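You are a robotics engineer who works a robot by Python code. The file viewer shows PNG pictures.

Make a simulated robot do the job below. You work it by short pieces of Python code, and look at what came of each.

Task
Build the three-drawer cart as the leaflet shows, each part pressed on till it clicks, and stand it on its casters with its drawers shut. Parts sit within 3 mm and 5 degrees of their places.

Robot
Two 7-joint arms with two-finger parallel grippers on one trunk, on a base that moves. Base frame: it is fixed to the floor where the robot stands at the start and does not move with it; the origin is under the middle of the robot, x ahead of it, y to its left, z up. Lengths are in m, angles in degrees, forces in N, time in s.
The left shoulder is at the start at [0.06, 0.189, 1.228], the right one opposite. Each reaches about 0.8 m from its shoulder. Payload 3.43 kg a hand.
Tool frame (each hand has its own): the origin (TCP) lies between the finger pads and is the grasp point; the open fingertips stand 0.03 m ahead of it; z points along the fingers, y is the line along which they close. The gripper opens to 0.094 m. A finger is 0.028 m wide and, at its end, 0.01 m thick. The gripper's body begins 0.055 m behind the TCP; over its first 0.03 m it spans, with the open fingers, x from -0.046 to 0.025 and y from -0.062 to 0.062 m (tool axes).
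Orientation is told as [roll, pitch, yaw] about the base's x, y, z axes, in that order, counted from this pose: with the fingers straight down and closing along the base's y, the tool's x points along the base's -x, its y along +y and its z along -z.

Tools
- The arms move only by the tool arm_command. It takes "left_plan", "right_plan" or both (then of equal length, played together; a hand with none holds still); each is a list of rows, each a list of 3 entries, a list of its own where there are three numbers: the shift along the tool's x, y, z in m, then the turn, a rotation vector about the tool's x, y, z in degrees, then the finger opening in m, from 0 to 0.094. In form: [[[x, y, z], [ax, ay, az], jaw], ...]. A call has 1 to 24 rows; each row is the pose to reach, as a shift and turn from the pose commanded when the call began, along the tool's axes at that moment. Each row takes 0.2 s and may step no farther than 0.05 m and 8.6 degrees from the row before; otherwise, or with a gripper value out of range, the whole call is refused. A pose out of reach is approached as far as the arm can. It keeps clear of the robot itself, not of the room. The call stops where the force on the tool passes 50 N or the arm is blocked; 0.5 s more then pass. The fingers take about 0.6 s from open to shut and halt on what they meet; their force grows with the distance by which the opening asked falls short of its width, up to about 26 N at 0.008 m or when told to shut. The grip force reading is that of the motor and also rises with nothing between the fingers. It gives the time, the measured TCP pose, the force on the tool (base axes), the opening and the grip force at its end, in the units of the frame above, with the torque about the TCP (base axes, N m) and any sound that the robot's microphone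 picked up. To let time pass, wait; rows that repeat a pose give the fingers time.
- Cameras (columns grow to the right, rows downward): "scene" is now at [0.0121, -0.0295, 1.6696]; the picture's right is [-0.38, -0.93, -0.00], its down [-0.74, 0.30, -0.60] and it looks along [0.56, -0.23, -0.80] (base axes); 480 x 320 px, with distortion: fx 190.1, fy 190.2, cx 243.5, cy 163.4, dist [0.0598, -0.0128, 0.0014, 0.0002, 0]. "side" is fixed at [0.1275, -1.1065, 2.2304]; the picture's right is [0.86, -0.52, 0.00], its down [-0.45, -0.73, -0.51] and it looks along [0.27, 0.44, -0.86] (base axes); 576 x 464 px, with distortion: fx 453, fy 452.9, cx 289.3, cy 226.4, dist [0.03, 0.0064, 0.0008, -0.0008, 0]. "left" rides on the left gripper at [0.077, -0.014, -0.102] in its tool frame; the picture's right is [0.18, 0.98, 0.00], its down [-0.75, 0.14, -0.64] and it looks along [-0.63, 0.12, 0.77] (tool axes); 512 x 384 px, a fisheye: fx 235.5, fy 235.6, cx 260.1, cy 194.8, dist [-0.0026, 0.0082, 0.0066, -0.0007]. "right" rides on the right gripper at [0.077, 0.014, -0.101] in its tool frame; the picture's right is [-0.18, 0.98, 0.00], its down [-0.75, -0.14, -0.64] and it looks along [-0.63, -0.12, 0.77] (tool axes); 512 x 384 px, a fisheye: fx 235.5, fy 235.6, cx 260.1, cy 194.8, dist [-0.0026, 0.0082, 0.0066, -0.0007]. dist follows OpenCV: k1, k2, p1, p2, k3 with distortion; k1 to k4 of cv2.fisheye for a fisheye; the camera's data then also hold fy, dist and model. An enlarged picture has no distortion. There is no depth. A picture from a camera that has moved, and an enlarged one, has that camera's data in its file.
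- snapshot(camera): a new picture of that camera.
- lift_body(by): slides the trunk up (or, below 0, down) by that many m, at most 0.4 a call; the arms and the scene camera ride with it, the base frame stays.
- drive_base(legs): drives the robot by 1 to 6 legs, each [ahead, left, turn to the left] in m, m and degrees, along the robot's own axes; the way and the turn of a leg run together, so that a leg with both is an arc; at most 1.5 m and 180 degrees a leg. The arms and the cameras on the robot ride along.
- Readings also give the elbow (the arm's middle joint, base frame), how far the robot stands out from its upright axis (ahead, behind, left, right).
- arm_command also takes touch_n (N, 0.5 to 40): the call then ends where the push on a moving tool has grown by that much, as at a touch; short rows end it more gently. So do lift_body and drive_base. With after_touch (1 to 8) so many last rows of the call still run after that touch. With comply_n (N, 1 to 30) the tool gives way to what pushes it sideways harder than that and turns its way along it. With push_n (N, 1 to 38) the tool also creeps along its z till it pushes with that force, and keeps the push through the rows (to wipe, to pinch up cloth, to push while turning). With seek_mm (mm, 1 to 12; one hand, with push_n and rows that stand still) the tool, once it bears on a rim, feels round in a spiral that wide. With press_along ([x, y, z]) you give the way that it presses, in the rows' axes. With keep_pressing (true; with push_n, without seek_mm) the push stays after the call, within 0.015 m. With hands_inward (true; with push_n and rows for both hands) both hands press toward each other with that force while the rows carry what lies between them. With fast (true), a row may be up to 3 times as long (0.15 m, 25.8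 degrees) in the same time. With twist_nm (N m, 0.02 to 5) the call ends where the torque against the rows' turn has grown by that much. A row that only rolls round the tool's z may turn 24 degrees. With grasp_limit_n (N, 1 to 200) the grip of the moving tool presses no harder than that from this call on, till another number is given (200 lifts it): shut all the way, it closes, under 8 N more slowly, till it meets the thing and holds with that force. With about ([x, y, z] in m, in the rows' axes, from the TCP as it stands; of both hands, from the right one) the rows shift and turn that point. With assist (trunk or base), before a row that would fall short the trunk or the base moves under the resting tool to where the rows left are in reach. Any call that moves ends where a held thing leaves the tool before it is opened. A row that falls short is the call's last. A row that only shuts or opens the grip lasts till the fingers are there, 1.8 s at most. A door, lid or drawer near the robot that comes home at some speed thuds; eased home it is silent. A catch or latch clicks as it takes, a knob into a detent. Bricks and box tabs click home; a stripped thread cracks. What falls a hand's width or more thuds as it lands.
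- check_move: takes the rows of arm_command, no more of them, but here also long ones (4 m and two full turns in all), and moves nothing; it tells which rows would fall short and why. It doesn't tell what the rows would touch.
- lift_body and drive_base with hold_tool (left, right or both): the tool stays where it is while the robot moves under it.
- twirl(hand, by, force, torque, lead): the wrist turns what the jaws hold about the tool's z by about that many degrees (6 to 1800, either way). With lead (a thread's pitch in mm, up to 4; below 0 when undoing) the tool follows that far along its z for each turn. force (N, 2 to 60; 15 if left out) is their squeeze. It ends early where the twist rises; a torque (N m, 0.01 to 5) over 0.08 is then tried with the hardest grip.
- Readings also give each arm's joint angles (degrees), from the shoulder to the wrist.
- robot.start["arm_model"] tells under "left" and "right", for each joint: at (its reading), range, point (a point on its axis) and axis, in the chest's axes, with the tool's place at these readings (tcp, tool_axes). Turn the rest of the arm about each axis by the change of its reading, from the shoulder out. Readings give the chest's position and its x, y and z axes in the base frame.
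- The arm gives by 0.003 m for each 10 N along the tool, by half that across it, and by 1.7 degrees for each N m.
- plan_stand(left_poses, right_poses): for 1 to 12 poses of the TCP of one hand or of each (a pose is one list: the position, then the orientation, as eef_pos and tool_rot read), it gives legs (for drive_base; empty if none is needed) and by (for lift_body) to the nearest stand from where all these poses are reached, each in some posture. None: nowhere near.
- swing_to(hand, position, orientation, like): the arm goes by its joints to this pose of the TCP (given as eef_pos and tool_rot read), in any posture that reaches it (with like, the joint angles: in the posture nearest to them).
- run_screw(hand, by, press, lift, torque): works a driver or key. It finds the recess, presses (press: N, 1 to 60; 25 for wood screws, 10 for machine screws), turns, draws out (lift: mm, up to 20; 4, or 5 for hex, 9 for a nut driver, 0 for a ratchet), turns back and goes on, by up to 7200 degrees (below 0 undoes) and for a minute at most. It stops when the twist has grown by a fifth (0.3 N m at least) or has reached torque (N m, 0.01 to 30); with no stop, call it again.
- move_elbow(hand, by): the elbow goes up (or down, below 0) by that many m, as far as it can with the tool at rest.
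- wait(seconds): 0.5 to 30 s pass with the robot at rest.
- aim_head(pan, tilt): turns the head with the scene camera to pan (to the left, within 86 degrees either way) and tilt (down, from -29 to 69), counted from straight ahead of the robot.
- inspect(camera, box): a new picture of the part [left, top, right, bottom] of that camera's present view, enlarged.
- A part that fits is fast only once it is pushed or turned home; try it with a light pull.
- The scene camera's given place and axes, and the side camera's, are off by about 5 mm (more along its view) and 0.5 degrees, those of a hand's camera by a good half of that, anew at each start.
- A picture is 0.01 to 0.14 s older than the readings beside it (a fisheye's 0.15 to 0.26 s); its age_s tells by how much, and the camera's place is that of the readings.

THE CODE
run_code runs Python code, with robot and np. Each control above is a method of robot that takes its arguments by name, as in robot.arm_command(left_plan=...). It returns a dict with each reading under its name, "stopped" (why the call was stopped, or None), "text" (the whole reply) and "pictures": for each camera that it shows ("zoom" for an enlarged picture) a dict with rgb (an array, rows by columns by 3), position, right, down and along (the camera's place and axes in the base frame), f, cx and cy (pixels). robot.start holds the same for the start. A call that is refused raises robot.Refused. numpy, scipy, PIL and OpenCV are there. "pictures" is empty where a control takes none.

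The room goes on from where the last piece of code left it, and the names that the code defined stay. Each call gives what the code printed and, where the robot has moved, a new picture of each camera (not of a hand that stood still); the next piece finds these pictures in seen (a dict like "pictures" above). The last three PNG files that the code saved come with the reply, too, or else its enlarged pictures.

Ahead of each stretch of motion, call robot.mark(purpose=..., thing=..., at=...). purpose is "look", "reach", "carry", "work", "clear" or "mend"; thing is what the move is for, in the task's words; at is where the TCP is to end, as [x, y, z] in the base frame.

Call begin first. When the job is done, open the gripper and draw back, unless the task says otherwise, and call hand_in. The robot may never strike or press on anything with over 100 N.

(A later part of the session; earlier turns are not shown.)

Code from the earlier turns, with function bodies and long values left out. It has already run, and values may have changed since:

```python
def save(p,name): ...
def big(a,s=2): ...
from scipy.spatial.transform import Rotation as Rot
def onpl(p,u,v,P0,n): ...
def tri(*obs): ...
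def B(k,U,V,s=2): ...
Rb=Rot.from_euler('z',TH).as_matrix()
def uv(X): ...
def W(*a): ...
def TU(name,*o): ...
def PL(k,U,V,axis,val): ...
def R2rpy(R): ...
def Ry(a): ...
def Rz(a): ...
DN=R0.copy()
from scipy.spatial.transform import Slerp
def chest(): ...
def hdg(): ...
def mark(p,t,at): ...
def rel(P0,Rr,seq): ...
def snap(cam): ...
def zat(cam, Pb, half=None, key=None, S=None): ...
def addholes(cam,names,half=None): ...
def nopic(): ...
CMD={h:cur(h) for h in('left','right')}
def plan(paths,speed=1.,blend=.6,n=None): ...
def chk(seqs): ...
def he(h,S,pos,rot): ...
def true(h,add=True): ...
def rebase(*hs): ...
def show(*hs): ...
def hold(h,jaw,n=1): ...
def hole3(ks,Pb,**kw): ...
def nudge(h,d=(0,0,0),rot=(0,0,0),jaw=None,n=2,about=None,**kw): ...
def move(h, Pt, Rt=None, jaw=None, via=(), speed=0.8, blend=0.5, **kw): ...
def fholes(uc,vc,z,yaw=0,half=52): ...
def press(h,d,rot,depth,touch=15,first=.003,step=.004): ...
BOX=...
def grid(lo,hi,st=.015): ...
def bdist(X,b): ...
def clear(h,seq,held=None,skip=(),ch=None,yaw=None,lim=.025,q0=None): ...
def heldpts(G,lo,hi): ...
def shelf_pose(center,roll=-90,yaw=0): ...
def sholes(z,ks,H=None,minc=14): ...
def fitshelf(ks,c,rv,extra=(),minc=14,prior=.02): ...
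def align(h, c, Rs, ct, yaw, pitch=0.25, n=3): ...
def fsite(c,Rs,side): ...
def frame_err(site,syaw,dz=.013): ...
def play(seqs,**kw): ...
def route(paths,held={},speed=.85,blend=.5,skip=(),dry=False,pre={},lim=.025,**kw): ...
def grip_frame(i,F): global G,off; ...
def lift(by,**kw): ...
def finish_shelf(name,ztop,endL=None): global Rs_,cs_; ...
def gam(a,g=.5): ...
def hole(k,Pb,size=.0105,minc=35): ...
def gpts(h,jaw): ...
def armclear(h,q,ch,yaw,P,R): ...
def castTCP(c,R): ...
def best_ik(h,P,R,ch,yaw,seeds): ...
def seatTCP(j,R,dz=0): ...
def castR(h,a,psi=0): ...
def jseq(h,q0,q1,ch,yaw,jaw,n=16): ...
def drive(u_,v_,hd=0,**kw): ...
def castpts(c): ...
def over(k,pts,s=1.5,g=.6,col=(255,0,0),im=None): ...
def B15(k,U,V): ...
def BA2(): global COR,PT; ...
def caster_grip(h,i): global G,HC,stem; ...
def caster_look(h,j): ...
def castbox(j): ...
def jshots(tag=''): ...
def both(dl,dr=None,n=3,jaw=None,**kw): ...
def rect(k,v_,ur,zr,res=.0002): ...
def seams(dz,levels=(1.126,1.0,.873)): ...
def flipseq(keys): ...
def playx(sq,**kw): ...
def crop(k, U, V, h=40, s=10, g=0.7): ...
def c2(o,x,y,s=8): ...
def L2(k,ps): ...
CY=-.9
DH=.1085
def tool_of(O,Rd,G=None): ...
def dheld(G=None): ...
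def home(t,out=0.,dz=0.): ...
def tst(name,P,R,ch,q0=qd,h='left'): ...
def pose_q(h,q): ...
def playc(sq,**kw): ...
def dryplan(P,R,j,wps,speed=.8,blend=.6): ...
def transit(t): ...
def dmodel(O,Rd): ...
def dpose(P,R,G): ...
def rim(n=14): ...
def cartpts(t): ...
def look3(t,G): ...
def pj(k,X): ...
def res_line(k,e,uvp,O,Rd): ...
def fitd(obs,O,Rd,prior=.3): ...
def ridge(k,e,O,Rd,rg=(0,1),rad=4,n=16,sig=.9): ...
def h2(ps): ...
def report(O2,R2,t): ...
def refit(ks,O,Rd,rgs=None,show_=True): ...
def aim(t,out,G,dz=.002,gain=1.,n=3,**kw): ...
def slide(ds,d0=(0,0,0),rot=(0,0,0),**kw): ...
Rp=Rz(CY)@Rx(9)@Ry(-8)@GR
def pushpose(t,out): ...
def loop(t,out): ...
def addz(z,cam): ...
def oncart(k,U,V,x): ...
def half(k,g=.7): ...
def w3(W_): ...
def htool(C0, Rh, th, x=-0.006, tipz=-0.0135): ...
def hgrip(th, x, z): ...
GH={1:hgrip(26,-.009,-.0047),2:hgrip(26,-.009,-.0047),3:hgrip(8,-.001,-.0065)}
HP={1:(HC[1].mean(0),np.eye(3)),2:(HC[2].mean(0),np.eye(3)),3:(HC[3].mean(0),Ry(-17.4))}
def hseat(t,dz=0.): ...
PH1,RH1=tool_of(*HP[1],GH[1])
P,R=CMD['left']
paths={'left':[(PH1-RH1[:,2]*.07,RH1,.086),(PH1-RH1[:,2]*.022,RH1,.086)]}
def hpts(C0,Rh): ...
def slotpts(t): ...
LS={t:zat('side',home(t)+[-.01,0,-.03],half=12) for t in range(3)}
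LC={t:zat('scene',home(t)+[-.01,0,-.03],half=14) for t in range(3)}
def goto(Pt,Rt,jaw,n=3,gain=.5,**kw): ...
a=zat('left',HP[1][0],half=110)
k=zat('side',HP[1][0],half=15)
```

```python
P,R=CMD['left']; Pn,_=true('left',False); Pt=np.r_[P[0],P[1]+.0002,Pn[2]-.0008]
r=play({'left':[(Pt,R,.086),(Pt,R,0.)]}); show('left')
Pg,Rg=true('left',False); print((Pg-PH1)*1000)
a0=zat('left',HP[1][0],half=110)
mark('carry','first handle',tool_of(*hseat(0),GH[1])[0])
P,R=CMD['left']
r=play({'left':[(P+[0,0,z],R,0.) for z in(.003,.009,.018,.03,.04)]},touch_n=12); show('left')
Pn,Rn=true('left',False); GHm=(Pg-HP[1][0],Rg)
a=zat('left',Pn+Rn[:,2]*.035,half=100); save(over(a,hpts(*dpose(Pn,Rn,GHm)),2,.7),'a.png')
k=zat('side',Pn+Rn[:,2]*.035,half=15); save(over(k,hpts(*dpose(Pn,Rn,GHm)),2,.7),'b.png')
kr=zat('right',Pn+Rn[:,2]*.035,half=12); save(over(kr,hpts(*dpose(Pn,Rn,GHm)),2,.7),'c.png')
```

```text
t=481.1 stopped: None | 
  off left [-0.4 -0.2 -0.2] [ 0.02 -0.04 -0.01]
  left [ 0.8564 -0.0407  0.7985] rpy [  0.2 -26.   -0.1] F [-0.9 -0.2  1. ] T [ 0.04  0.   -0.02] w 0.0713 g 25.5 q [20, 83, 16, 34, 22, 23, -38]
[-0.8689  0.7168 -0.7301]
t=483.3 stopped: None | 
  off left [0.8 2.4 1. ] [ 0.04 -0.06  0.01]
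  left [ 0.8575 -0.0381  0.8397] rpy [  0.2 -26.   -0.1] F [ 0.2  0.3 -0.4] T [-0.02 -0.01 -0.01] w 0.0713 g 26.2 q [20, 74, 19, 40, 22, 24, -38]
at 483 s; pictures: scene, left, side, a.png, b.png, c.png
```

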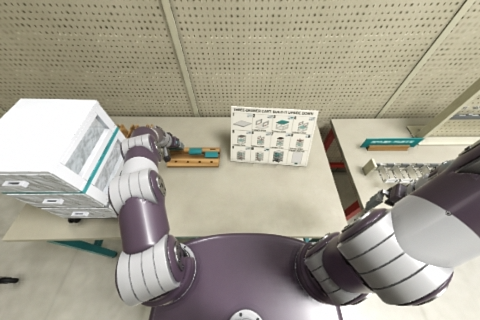

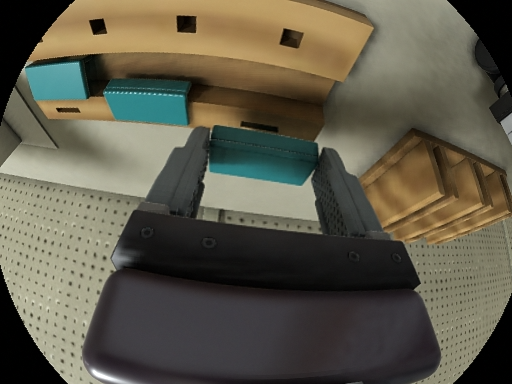

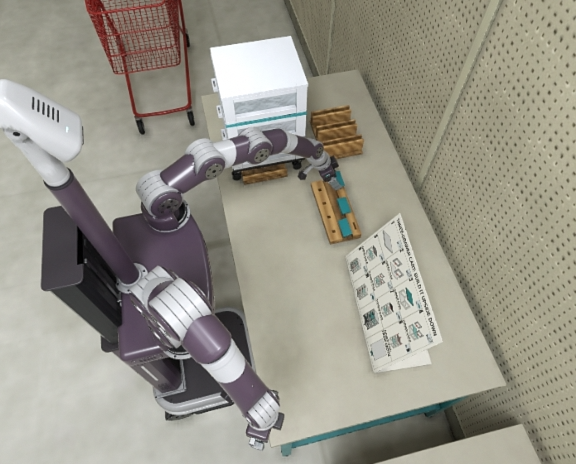

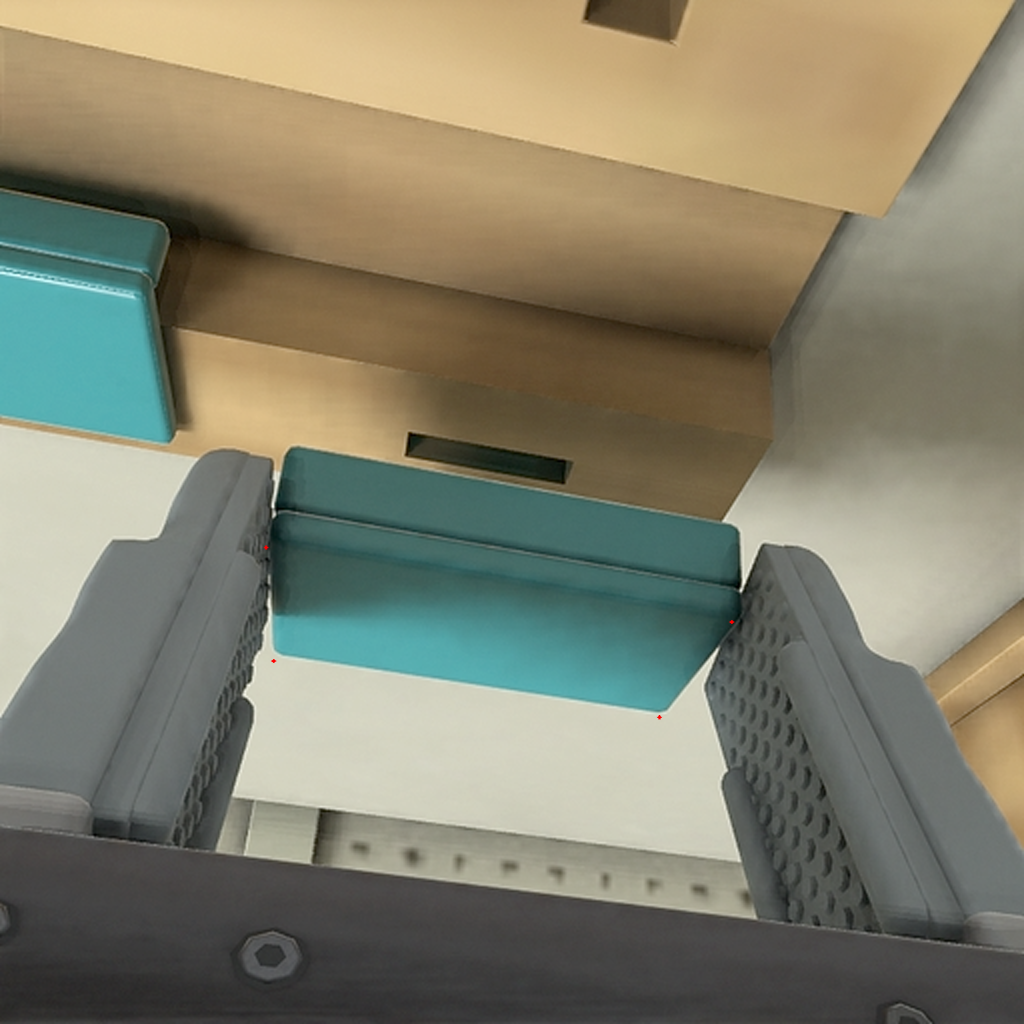

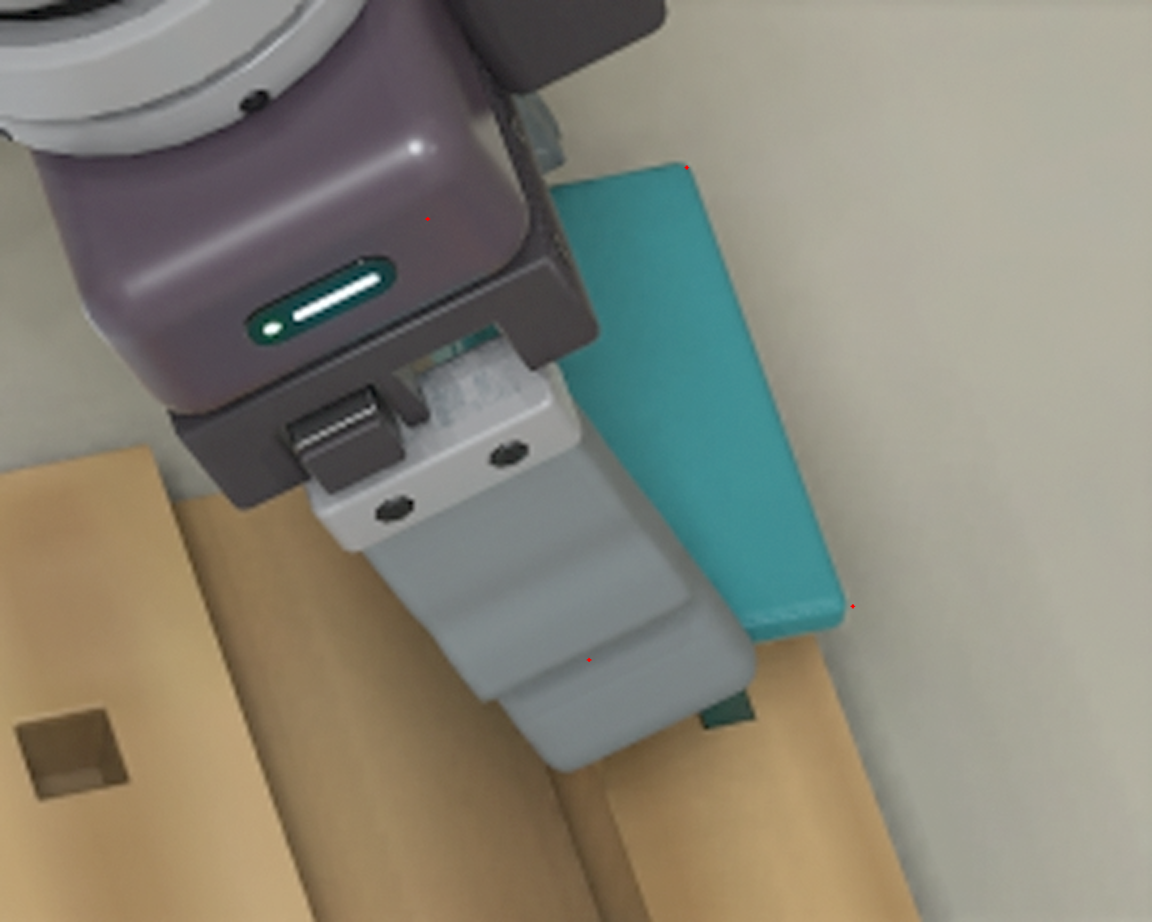

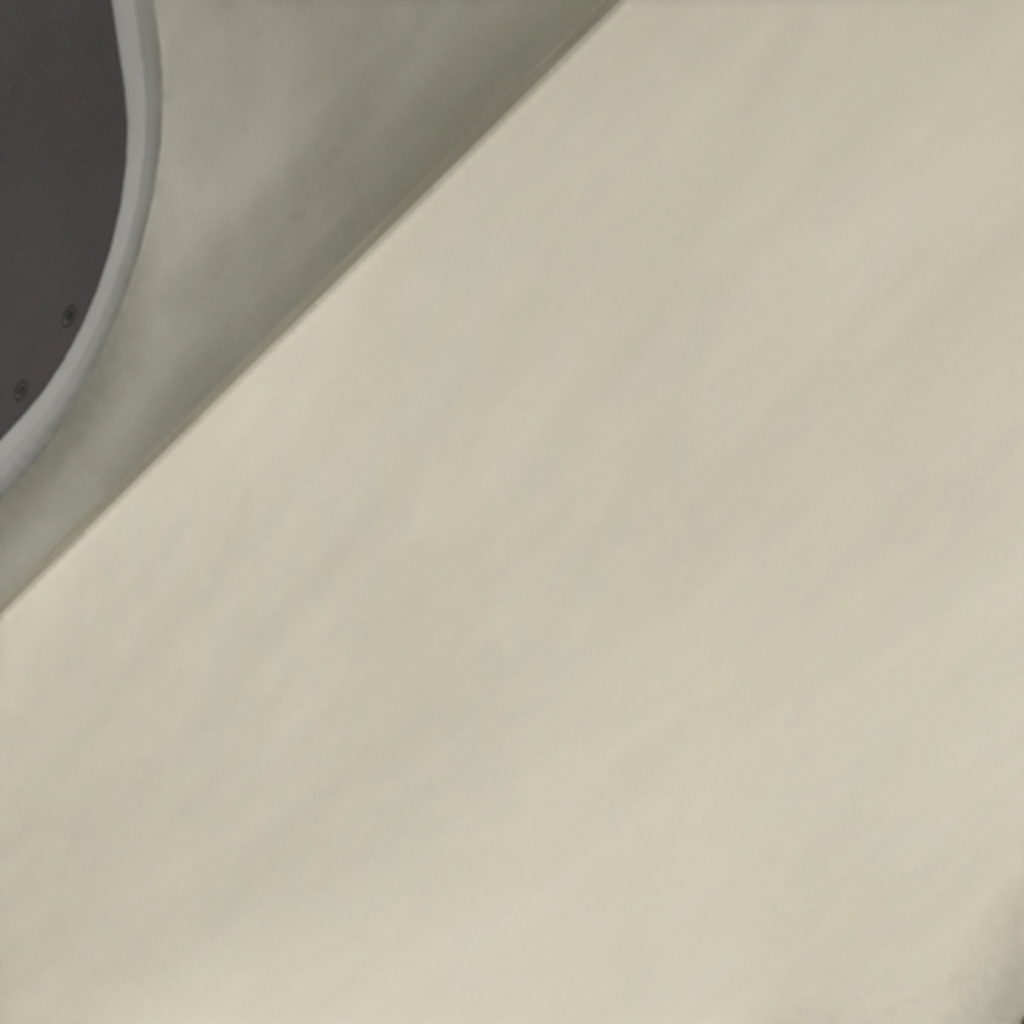

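```python
sl=np.array([PL(a,*p,2,.7713) for p in[(408,432),(573,460),(566,484),(405,456)]]); print(sl,sl.mean(0))
TU('slot R near',B(a,408,432),B(k,705,728)); TU('slot R far',B(a,405,456),B(k,756,720))
TU('rear R',B(a,276,650),B(k,841,604)); TU('rear L',B(a,665,708),B(k,683,166)); print(hpts(*dpose(Pn,Rn,GHm))[2:])
HPTS=np.r_[grid([-.018,-.036,-.016],[.018,.036,0],.012),grid([.009,-.015,-.024],[.0145,.015,-.005],.01)]
def hheld(G): return (HPTS-G[0])@G[1]
GHa=(GHm[0]+[.0006,-.0007,.0003],GHm[1])
BOX['lugs']=([.478,.205,.86],[.50,.262,.885]); BOX['lug1']=([.478,.205,.99],[.50,.262,1.01]); BOX['lug2']=([.478,.205,1.117],[.50,.262,1.137]); BOX['cart']=([.494,.102,.742],[.79,.359,1.185])
def hpath(t,G,z0):
    Ph,Rh=tool_of(*hseat(t,.024),G); Rm=Ry(-10)@DN
    return [(np.array([.70,-.035,z0]),Rm,0.),(np.array([.50,-.005,Ph[2]+.025]),Rm,0.),(np.array([.405,.07,Ph[2]+.02]),Ry(-14)@DN,0.),(Ph+[-.045,-.04,.014],Rh,0.),(Ph+[-.012,0,.006],Rh,0.),(Ph,Rh,0.)]
sq=route({'left':hpath(0,GHa,.92)},held={'left':hheld(GHa)},speed=.85,blend=.5,lim=.04,dry=True)
```

```text
[[ 0.8875 -0.0561  0.7713]
 [ 0.8871 -0.0245  0.7713]
 [ 0.8942 -0.0242  0.7713]
 [ 0.8942 -0.0561  0.7713]] [ 0.8907 -0.0402  0.7713]
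slot R near [ 0.8889 -0.0561  0.7702] [0.0002, 0.0002]
slot R far [ 0.8958 -0.0561  0.77  ] [0.0, 0.0]
rear R [ 0.8965 -0.0731  0.8167] [0.0005, 0.0005]
rear L [ 0.898  -0.0024  0.8157] [0.0002, 0.0002]
[array([ 0.8977, -0.0738,  0.8177]), array([ 0.8977, -0.0038,  0.8177])]
 clear left 19 rows; ik 0.0 end q [  78.   37.   46.   55.   38.   44. -108.] min|q6| 16.0 max dq 11.0 {('finger', 'tray'): (0.039, 0), ('held', 'tray'): (0.025, 0), ('body', 'cart'): (0.028, 18), ('held', 'cart'): (-0.001, 18), ('held', 'lugs'): (0.003, 18), ('finger', 'cart'): (0.014, 18), ('finger', 'lugs'): (0.025, 18), ('finger', 'lug1'): (0.031, 18), ('body', 'lug1'): (0.015, 18)}
 check: every row is in reach
at 483 s; pictures: scene, side
```

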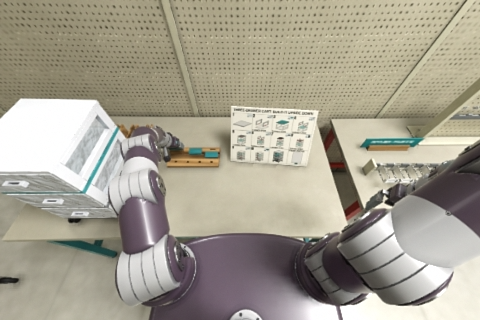

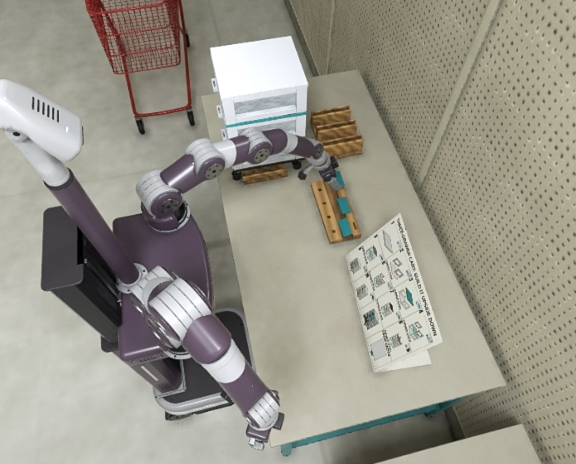

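```python
def hpath(t,G,z0):
    Ph,Rh=tool_of(*hseat(t,.026),G); Rm=Ry(-10)@DN
    return [(np.array([.70,-.035,z0]),Rm,0.),(np.array([.50,-.005,Ph[2]+.02]),Rm,0.),(np.array([.405,.07,Ph[2]+.015]),Ry(-14)@DN,0.),(Ph+[-.04,-.035,.008],Rh,0.),(Ph+[-.010,0,0],Rh,0.)]
r=route({'left':hpath(0,GHa,.92)},held={'left':hheld(GHa)},speed=.85,blend=.5,lim=.03)
def hlook(t,G):
    Pn,Rn=true('left',False); C0,Rh=dpose(Pn,Rn,G); print('handle rel seat',(Rz(CY).T@(C0-hseat(t)[0])*1000).round(1),R2rpy(Rz(CY).T@Rh@DN).round(2))
    c=home(t)+[-.015,0,-.02]; ks=[zat('left',c,half=90),zat('side',c,half=14),zat('scene',c,half=16)]
    for k,n in zip(ks,'abc'): save(over(k,slotpts(t),2,col=(0,0,255),im=over(k,hpts(C0,Rh),2,.8)),n+'.png')
    return ks
hk=hlook(0,GHa)
```

```text
clear left 19 rows; ik 0.0 end q [  79.   36.   46.   55.   38.   44. -109.] min|q6| 16.0 max dq 11.0 {('held', 'tray'): (0.024, 0), ('held', 'lugs'): (0.005, 18), ('held', 'cart'): (0.009, 18), ('finger', 'cart'): (0.024, 18), ('body', 'lug1'): (0.024, 18)}
 check: every row is in reach
t=488.0 stopped: None | 
  off left [-1.1  0.9  0.2] [-0.03  0.01 -0.06]
  left [0.4427 0.2351 0.9367] rpy [  0.1 -26.   -1. ] F [-0.1  0.5 -0.6] T [ 0.01  0.03 -0.02] w 0.0713 g 25.5 q [80, 36, 48, 53, 38, 45, -108]
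handle rel seat [-11.1   0.7  26.2] [-0.03  0.01 -0.06]
at 488 s; pictures: scene, left, side, a.png, b.png, c.png
```

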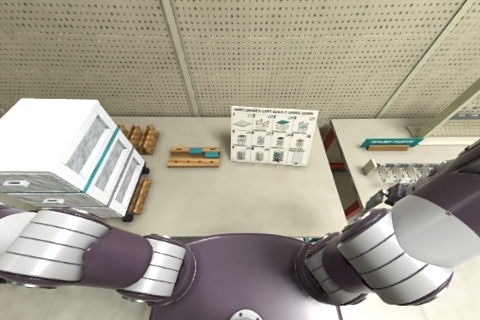

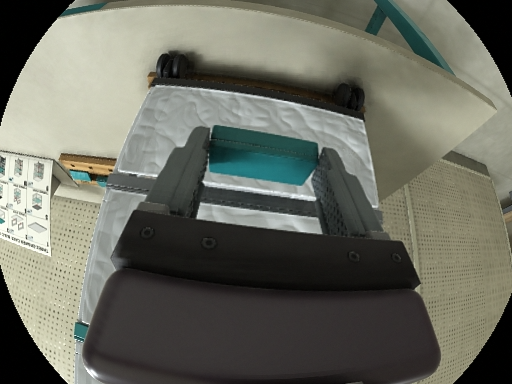

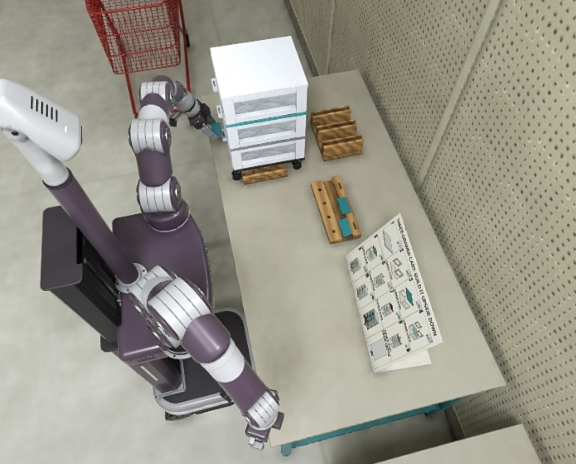

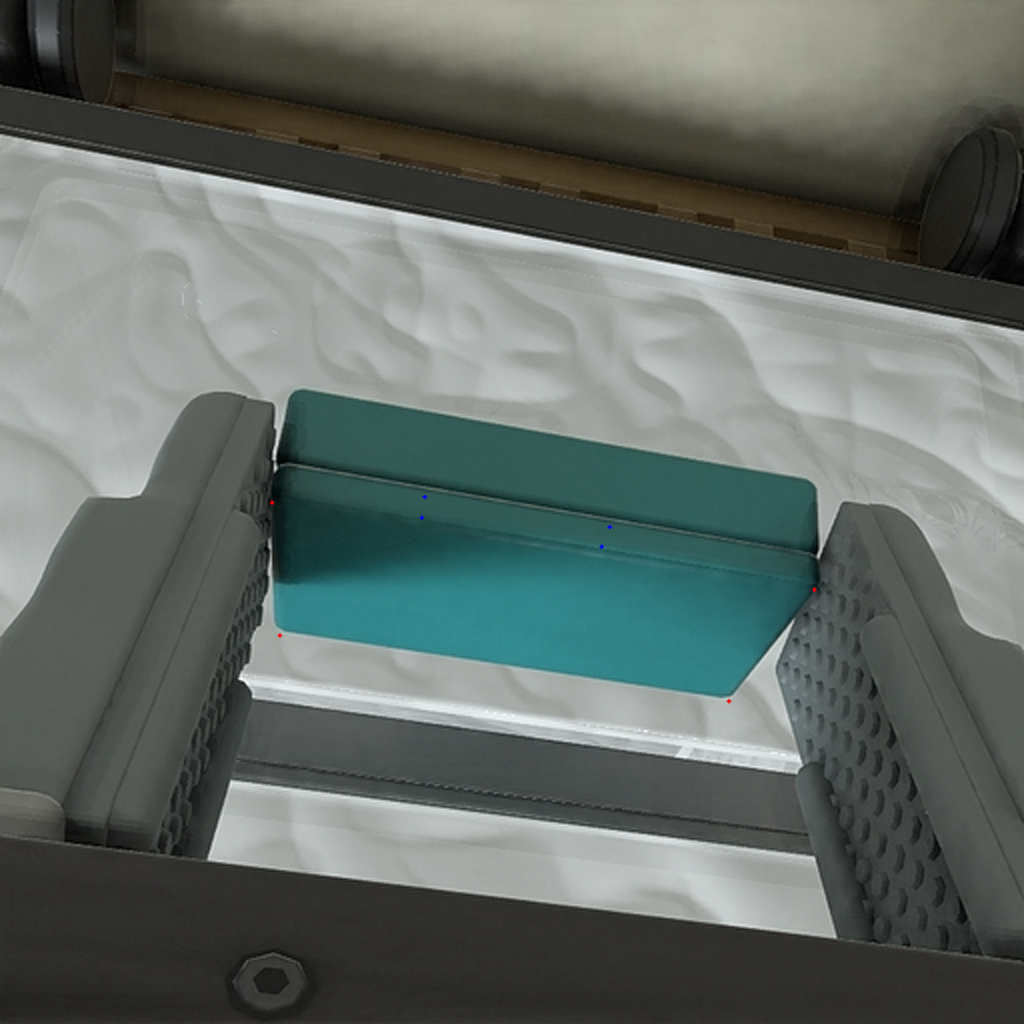

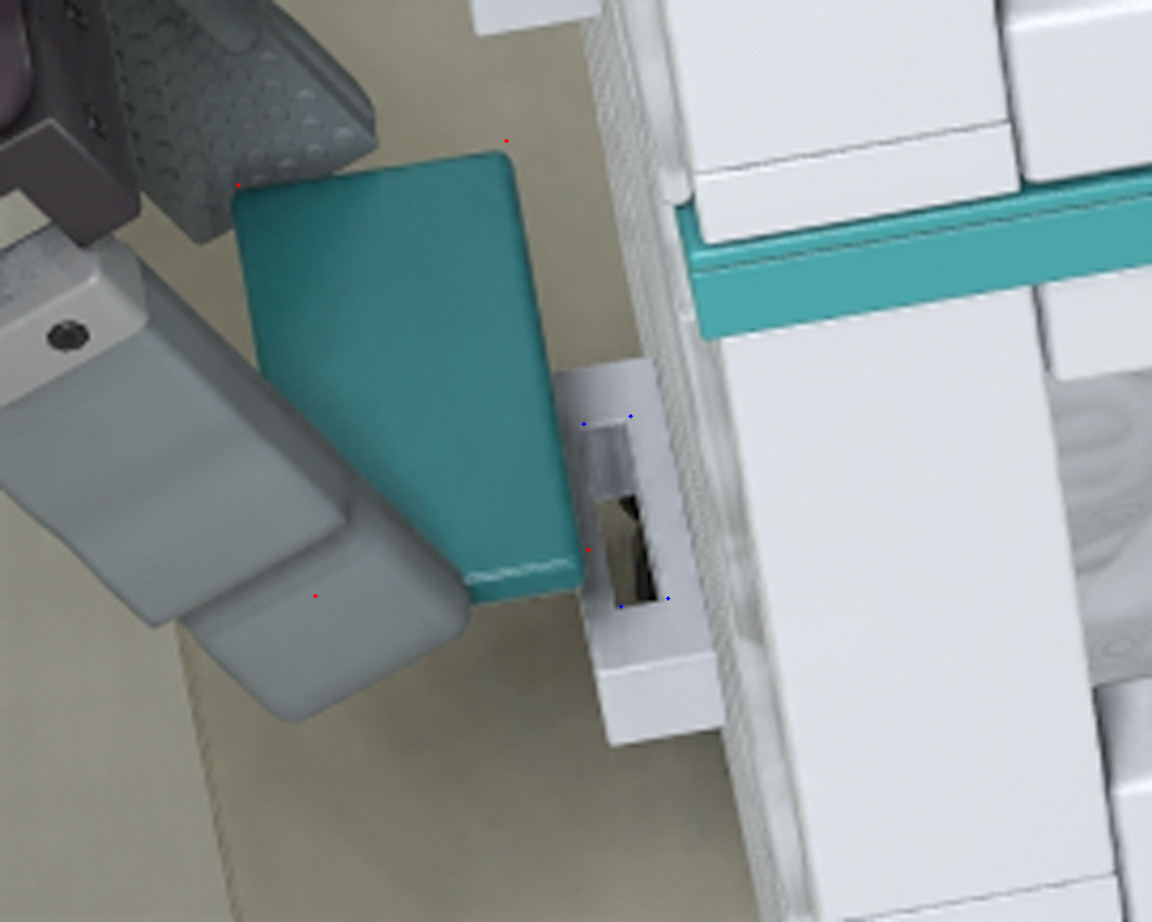

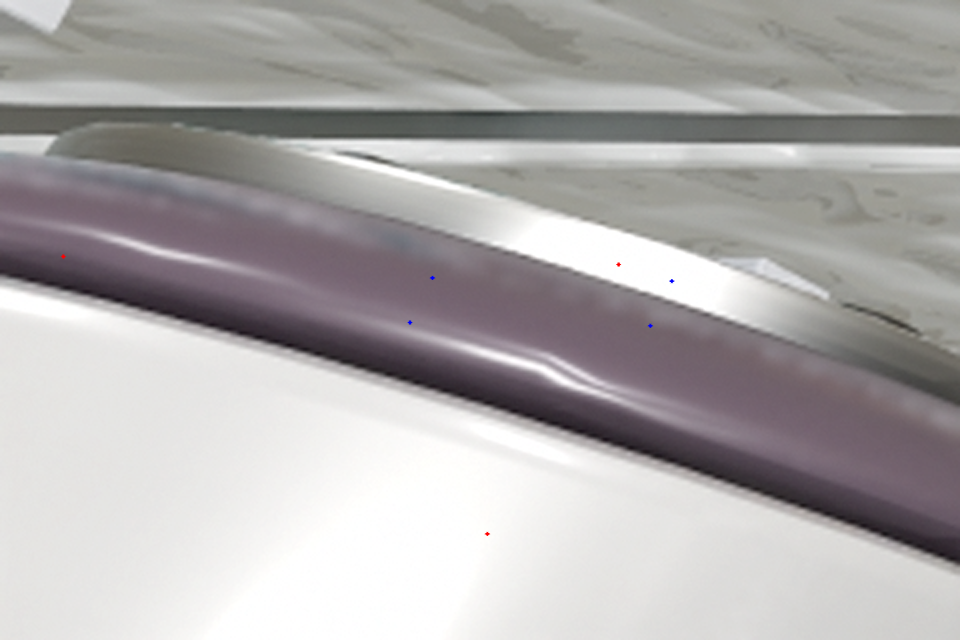

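```python
def cl(X,t=0): return (Rz(CY).T@(np.array(X)-home(t)))*1000
hl,hs,_=hk
for nm,p,q in[('rear R',(282,625),(577,560)),('rear L',(726,691),(507,156)),('front L',(812,582),(238,197))]:
    X,e=tri(B(hl,*p),B(hs,*q)); print(nm,cl(uv(X)).round(1),e)
zt=home(0)[2]-.0303
print('slot',[cl(PL(hs,*p,2,zt)).round(1) for p in[(581,429),(625,422),(659,600),(616,607)]])
print('lug',[cl(PL(hs,*p,2,zt)).round(1) for p in[(652,358),(714,652),(599,671)]])
eR=zat('left',home(0)+[0,-.115,-.06],half=50); eL=zat('left',home(0)+[0,.115,-.06],half=50)
ep=[home(0)+Rz(CY)@[-.0015,s*.118,z] for s in(-1,1) for z in np.linspace(0,-DH,7)]
save(over(eR,ep,2,1.),'a.png'); save(over(eL,ep,2,1.),'b.png')
```

```text
rear R [-17.  -34.2  -0.3] [0.0003, 0.0003]
rear L [-15.6  35.1  -0.8] [0.0002, 0.0002]
front L [-49.7  35.2  -0.2] [0.0003, 0.0003]
slot [array([-13. ,  14.9, -30.3]), array([ -7.3,  14.8, -30.3]), array([ -7.7, -15.8, -30.3]), array([-13.1, -15.7, -30.3])]
lug [array([ -2.3,  24.9, -30.3]), array([ -2.2, -25.9, -30.3]), array([-16.8, -25.8, -30.3])]
at 488 s; pictures: a.png, b.png
```

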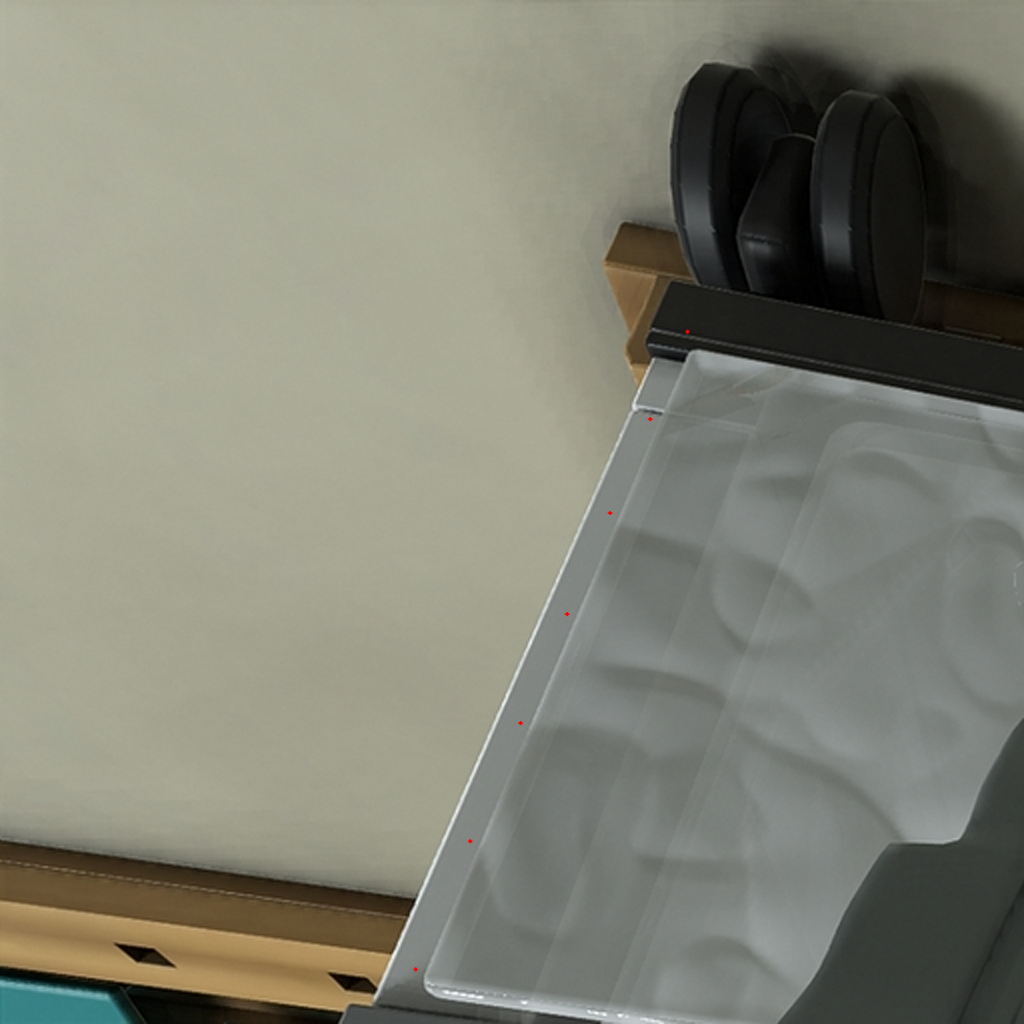

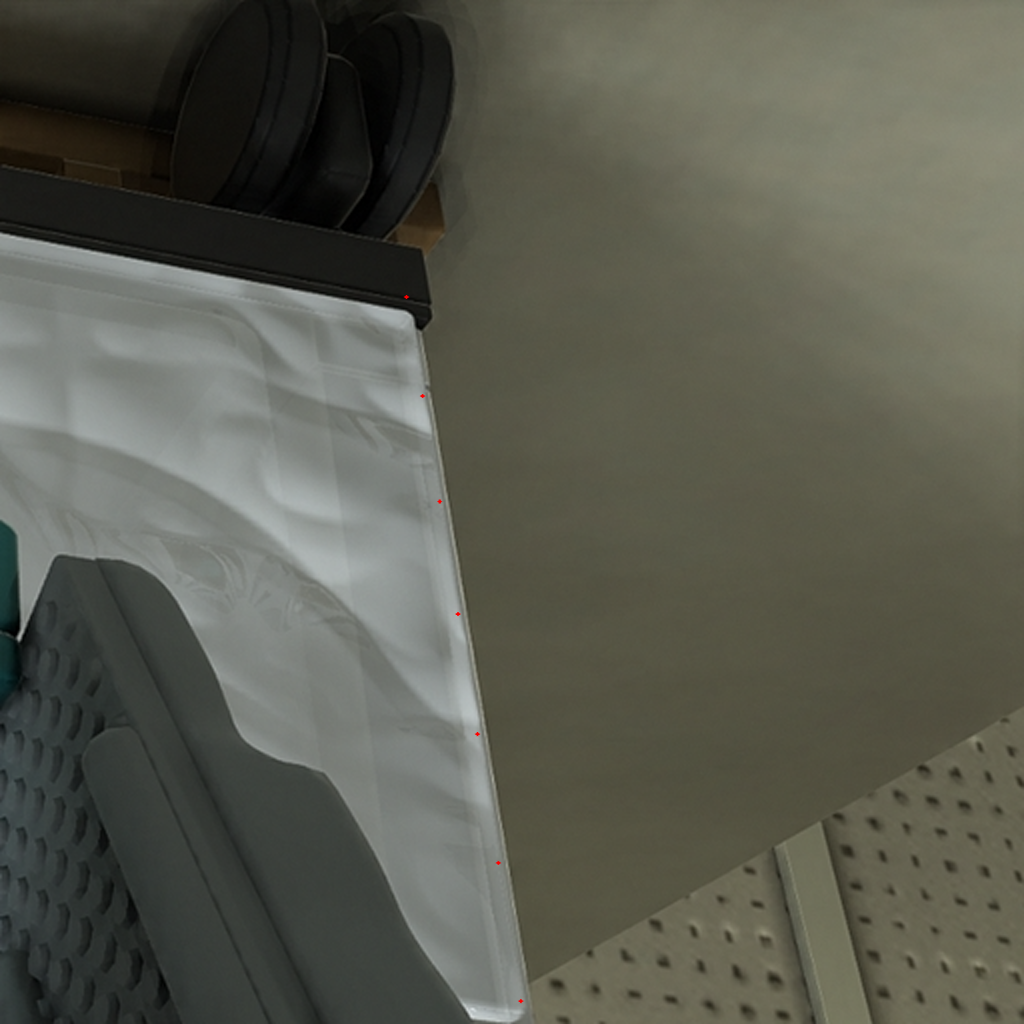

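```python
def hseat(t,dz=0.): return home(t)+Rz(CY)@[-.0221,0,-.0253+dz],Rz(CY)
Pn,Rn=true('left',False); C0=home(0)+Rz(CY)@[-.03335,-.0002,.0006]; Rh=Rz(CY-1.0)
GHb=(Rh.T@(Pn-C0),Rh.T@Rn); print(GHb[0],GHa[0])
r=goto(*tool_of(*hseat(0,.0225),GHb),0.,n=3,gain=.5)
hk=hlook(0,GHb)
```

```text
[-0.0217  0.0006  0.0226] [-0.0226  0.      0.0223]
t=488.9 stopped: None | 
  off left [ 0.3  0.9 -0.8] [-0.19  0.03 -0.09]
  left [0.4546 0.2353 0.9324] rpy [ -0.1 -26.   -0. ] F [-1.9  0.4 -0.2] T [ 0.02 -0.    0.01] w 0.0713 g 25.6 q [78, 37, 48, 52, 38, 44, -106]
  to target [ 0.7  0.6 -0.9] [-0.18  0.02 -0.07]
handle rel seat [ 0.7  0.5 21.6] [-0.18  0.02 -0.07]
at 489 s; pictures: scene, left, side, a.png, b.png, c.png
```

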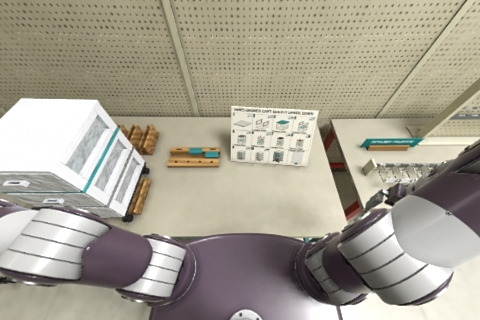

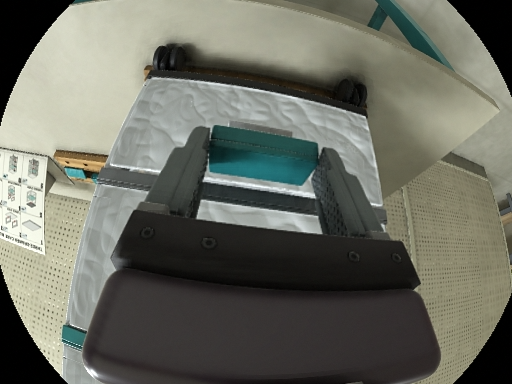

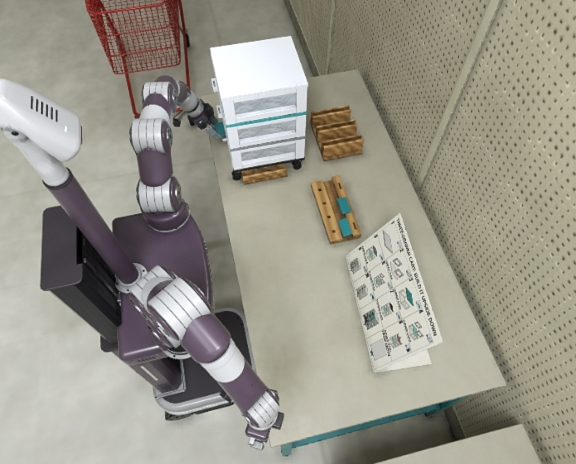

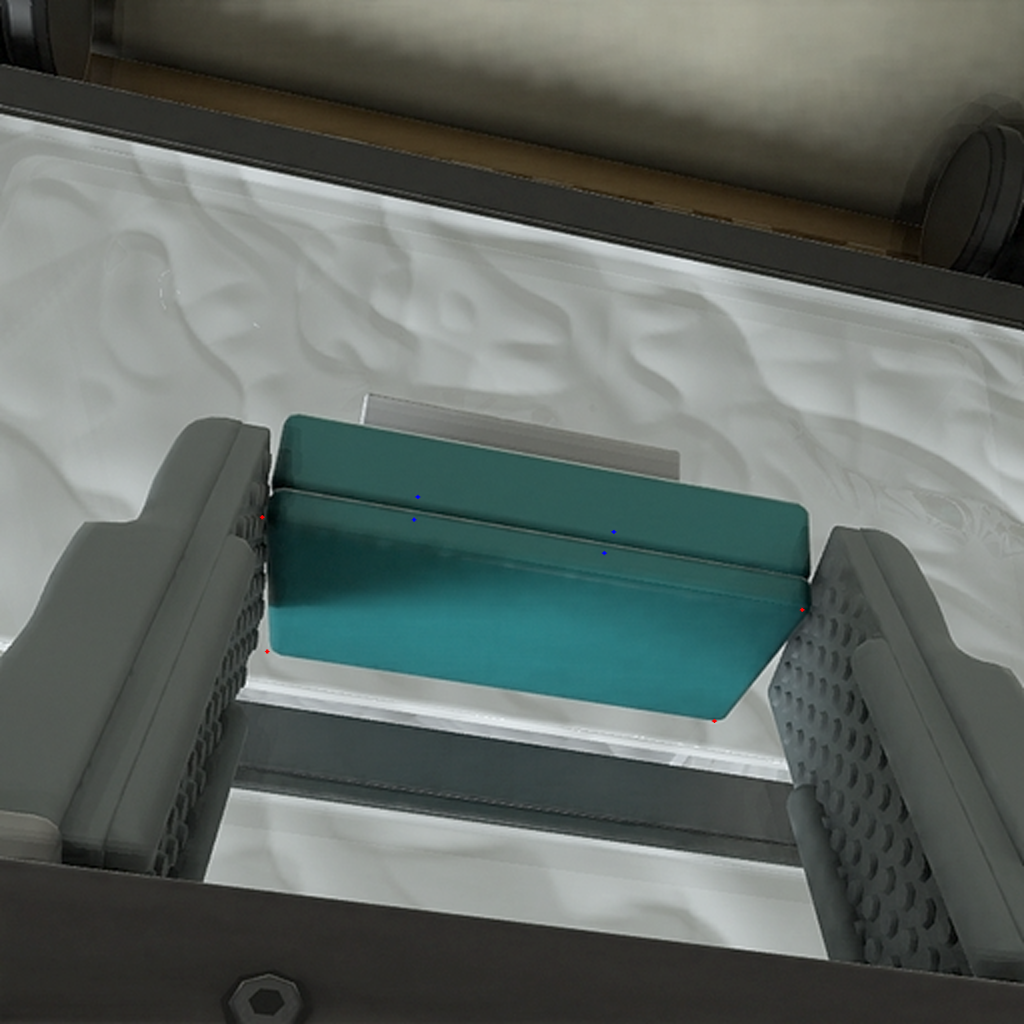

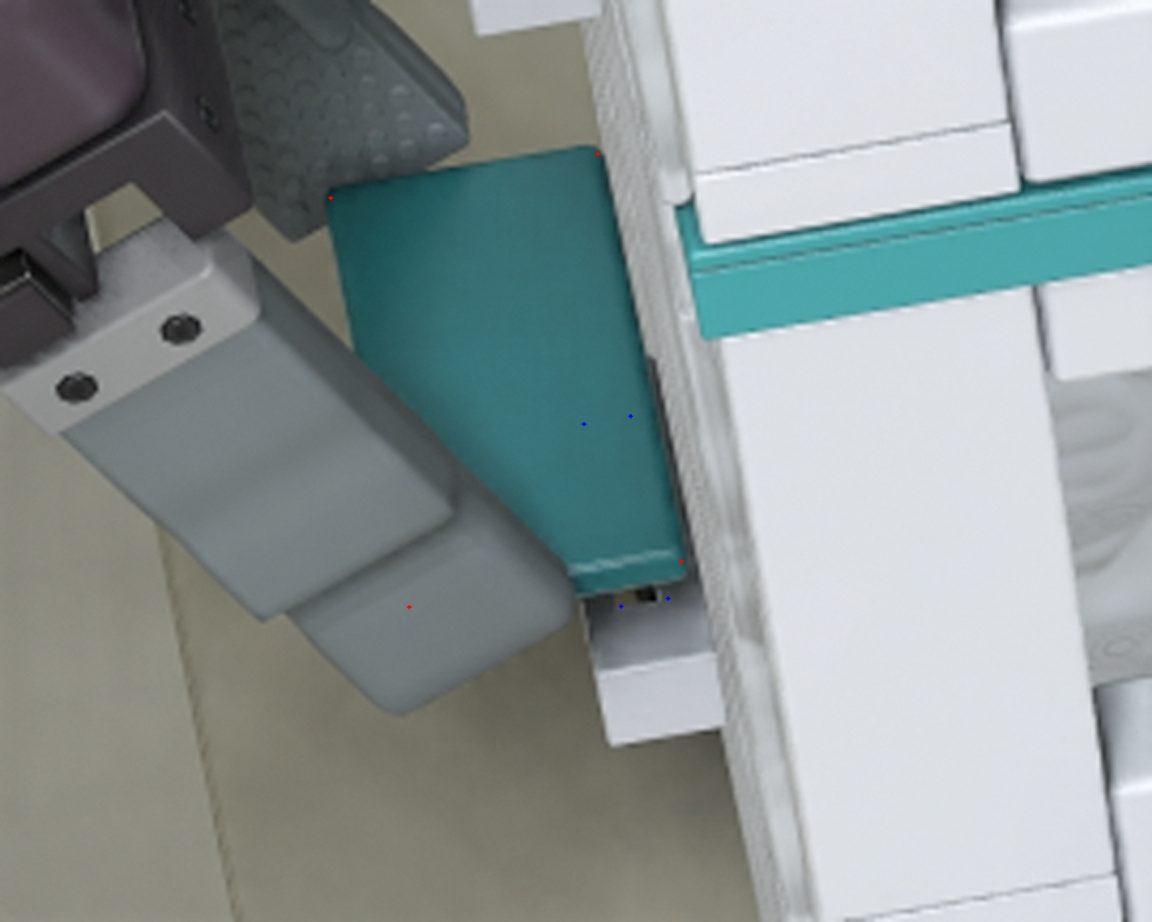

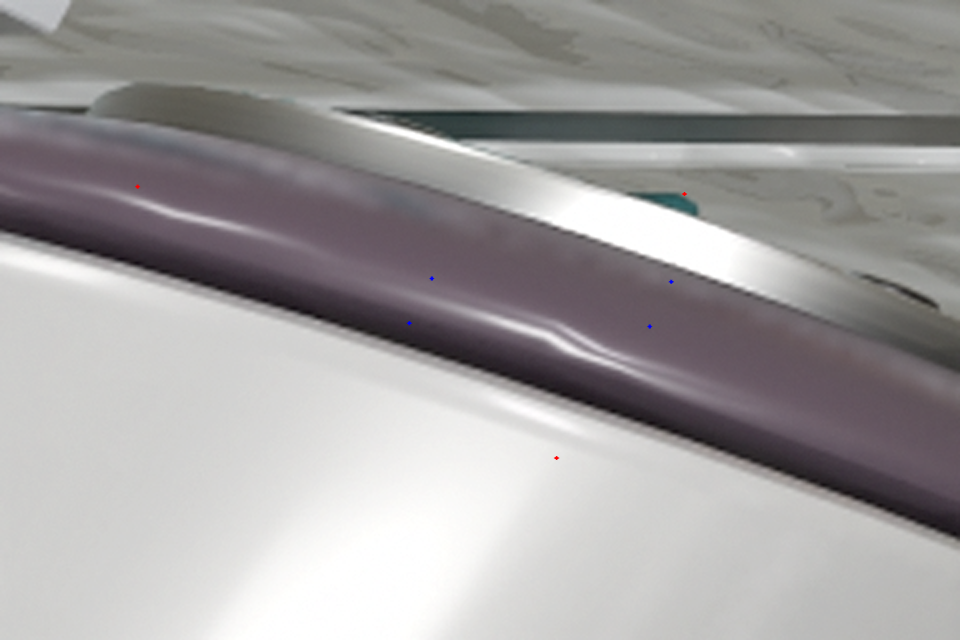

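```python
hl=hk[0]
def onx(k,U,V,x,t):
    n=Rb@Rz(CY)[:,0]; return cl(uv(onpl(*B(k,U,V),W(home(t)+Rz(CY)@[x,0,0]),n)),t)
lg=[onx(hl,*p,-.0175,0) for p in[(368,395),(680,452)]]; print('lug',lg,np.mean(lg,0))
Pn,Rn=true('left',False); C0,Rh=dpose(Pn,Rn,GHb); xf=cl(C0)[0]/1000-.018
hs_=[onx(hl,*p,xf+.0005,0) for p in[(272,491),(810,579)]]; print('handle seam',hs_,np.mean(hs_,0))
print(CMD['left'][0]-Pn)
```

```text
lug [array([-17.5   , -25.5172, -43.8033]), array([-17.5   ,  24.8244, -44.25  ])] [-17.5     -0.3464 -44.0267]
handle seam [array([-38.9164, -33.8481,  -7.2817]), array([-38.9164,  36.5539,  -8.3688])] [-38.9164   1.3529  -7.8253]
[-0.0002 -0.0006  0.0006]
at 489 s; pictures: none, as the robot has not moved
```

```python
mark('work','first handle: press it on',tool_of(*hseat(0),GHb)[0])
r=press('left',[-.0005,-.0010],[.1,0,0],.024,touch=5,first=.001,step=.004)
Pn,Rn=true('left',False); C0,Rh=dpose(Pn,Rn,GHb); print((Rz(CY).T@(C0-hseat(0)[0])*1000).round(1))
hk=hlook(0,GHb)
```

```text
t=490.7 stopped: None | 
  off left [-1.6  0.4  1.4] [-0.08 -0.16 -0.09]
  left [0.4523 0.2341 0.9104] rpy [  0.1 -26.2  -0.1] F [-0.1  0.4  3.3] T [-0.01 -0.11  0.  ] w 0.0713 g 26.6 q [78, 39, 48, 51, 40, 43, -108]
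[-1.6 -0.7 -0.3]
handle rel seat [-1.6 -0.7 -0.3] [-0.02 -0.16 -0.09]
at 491 s; pictures: scene, left, side, a.png, b.png, c.png
```

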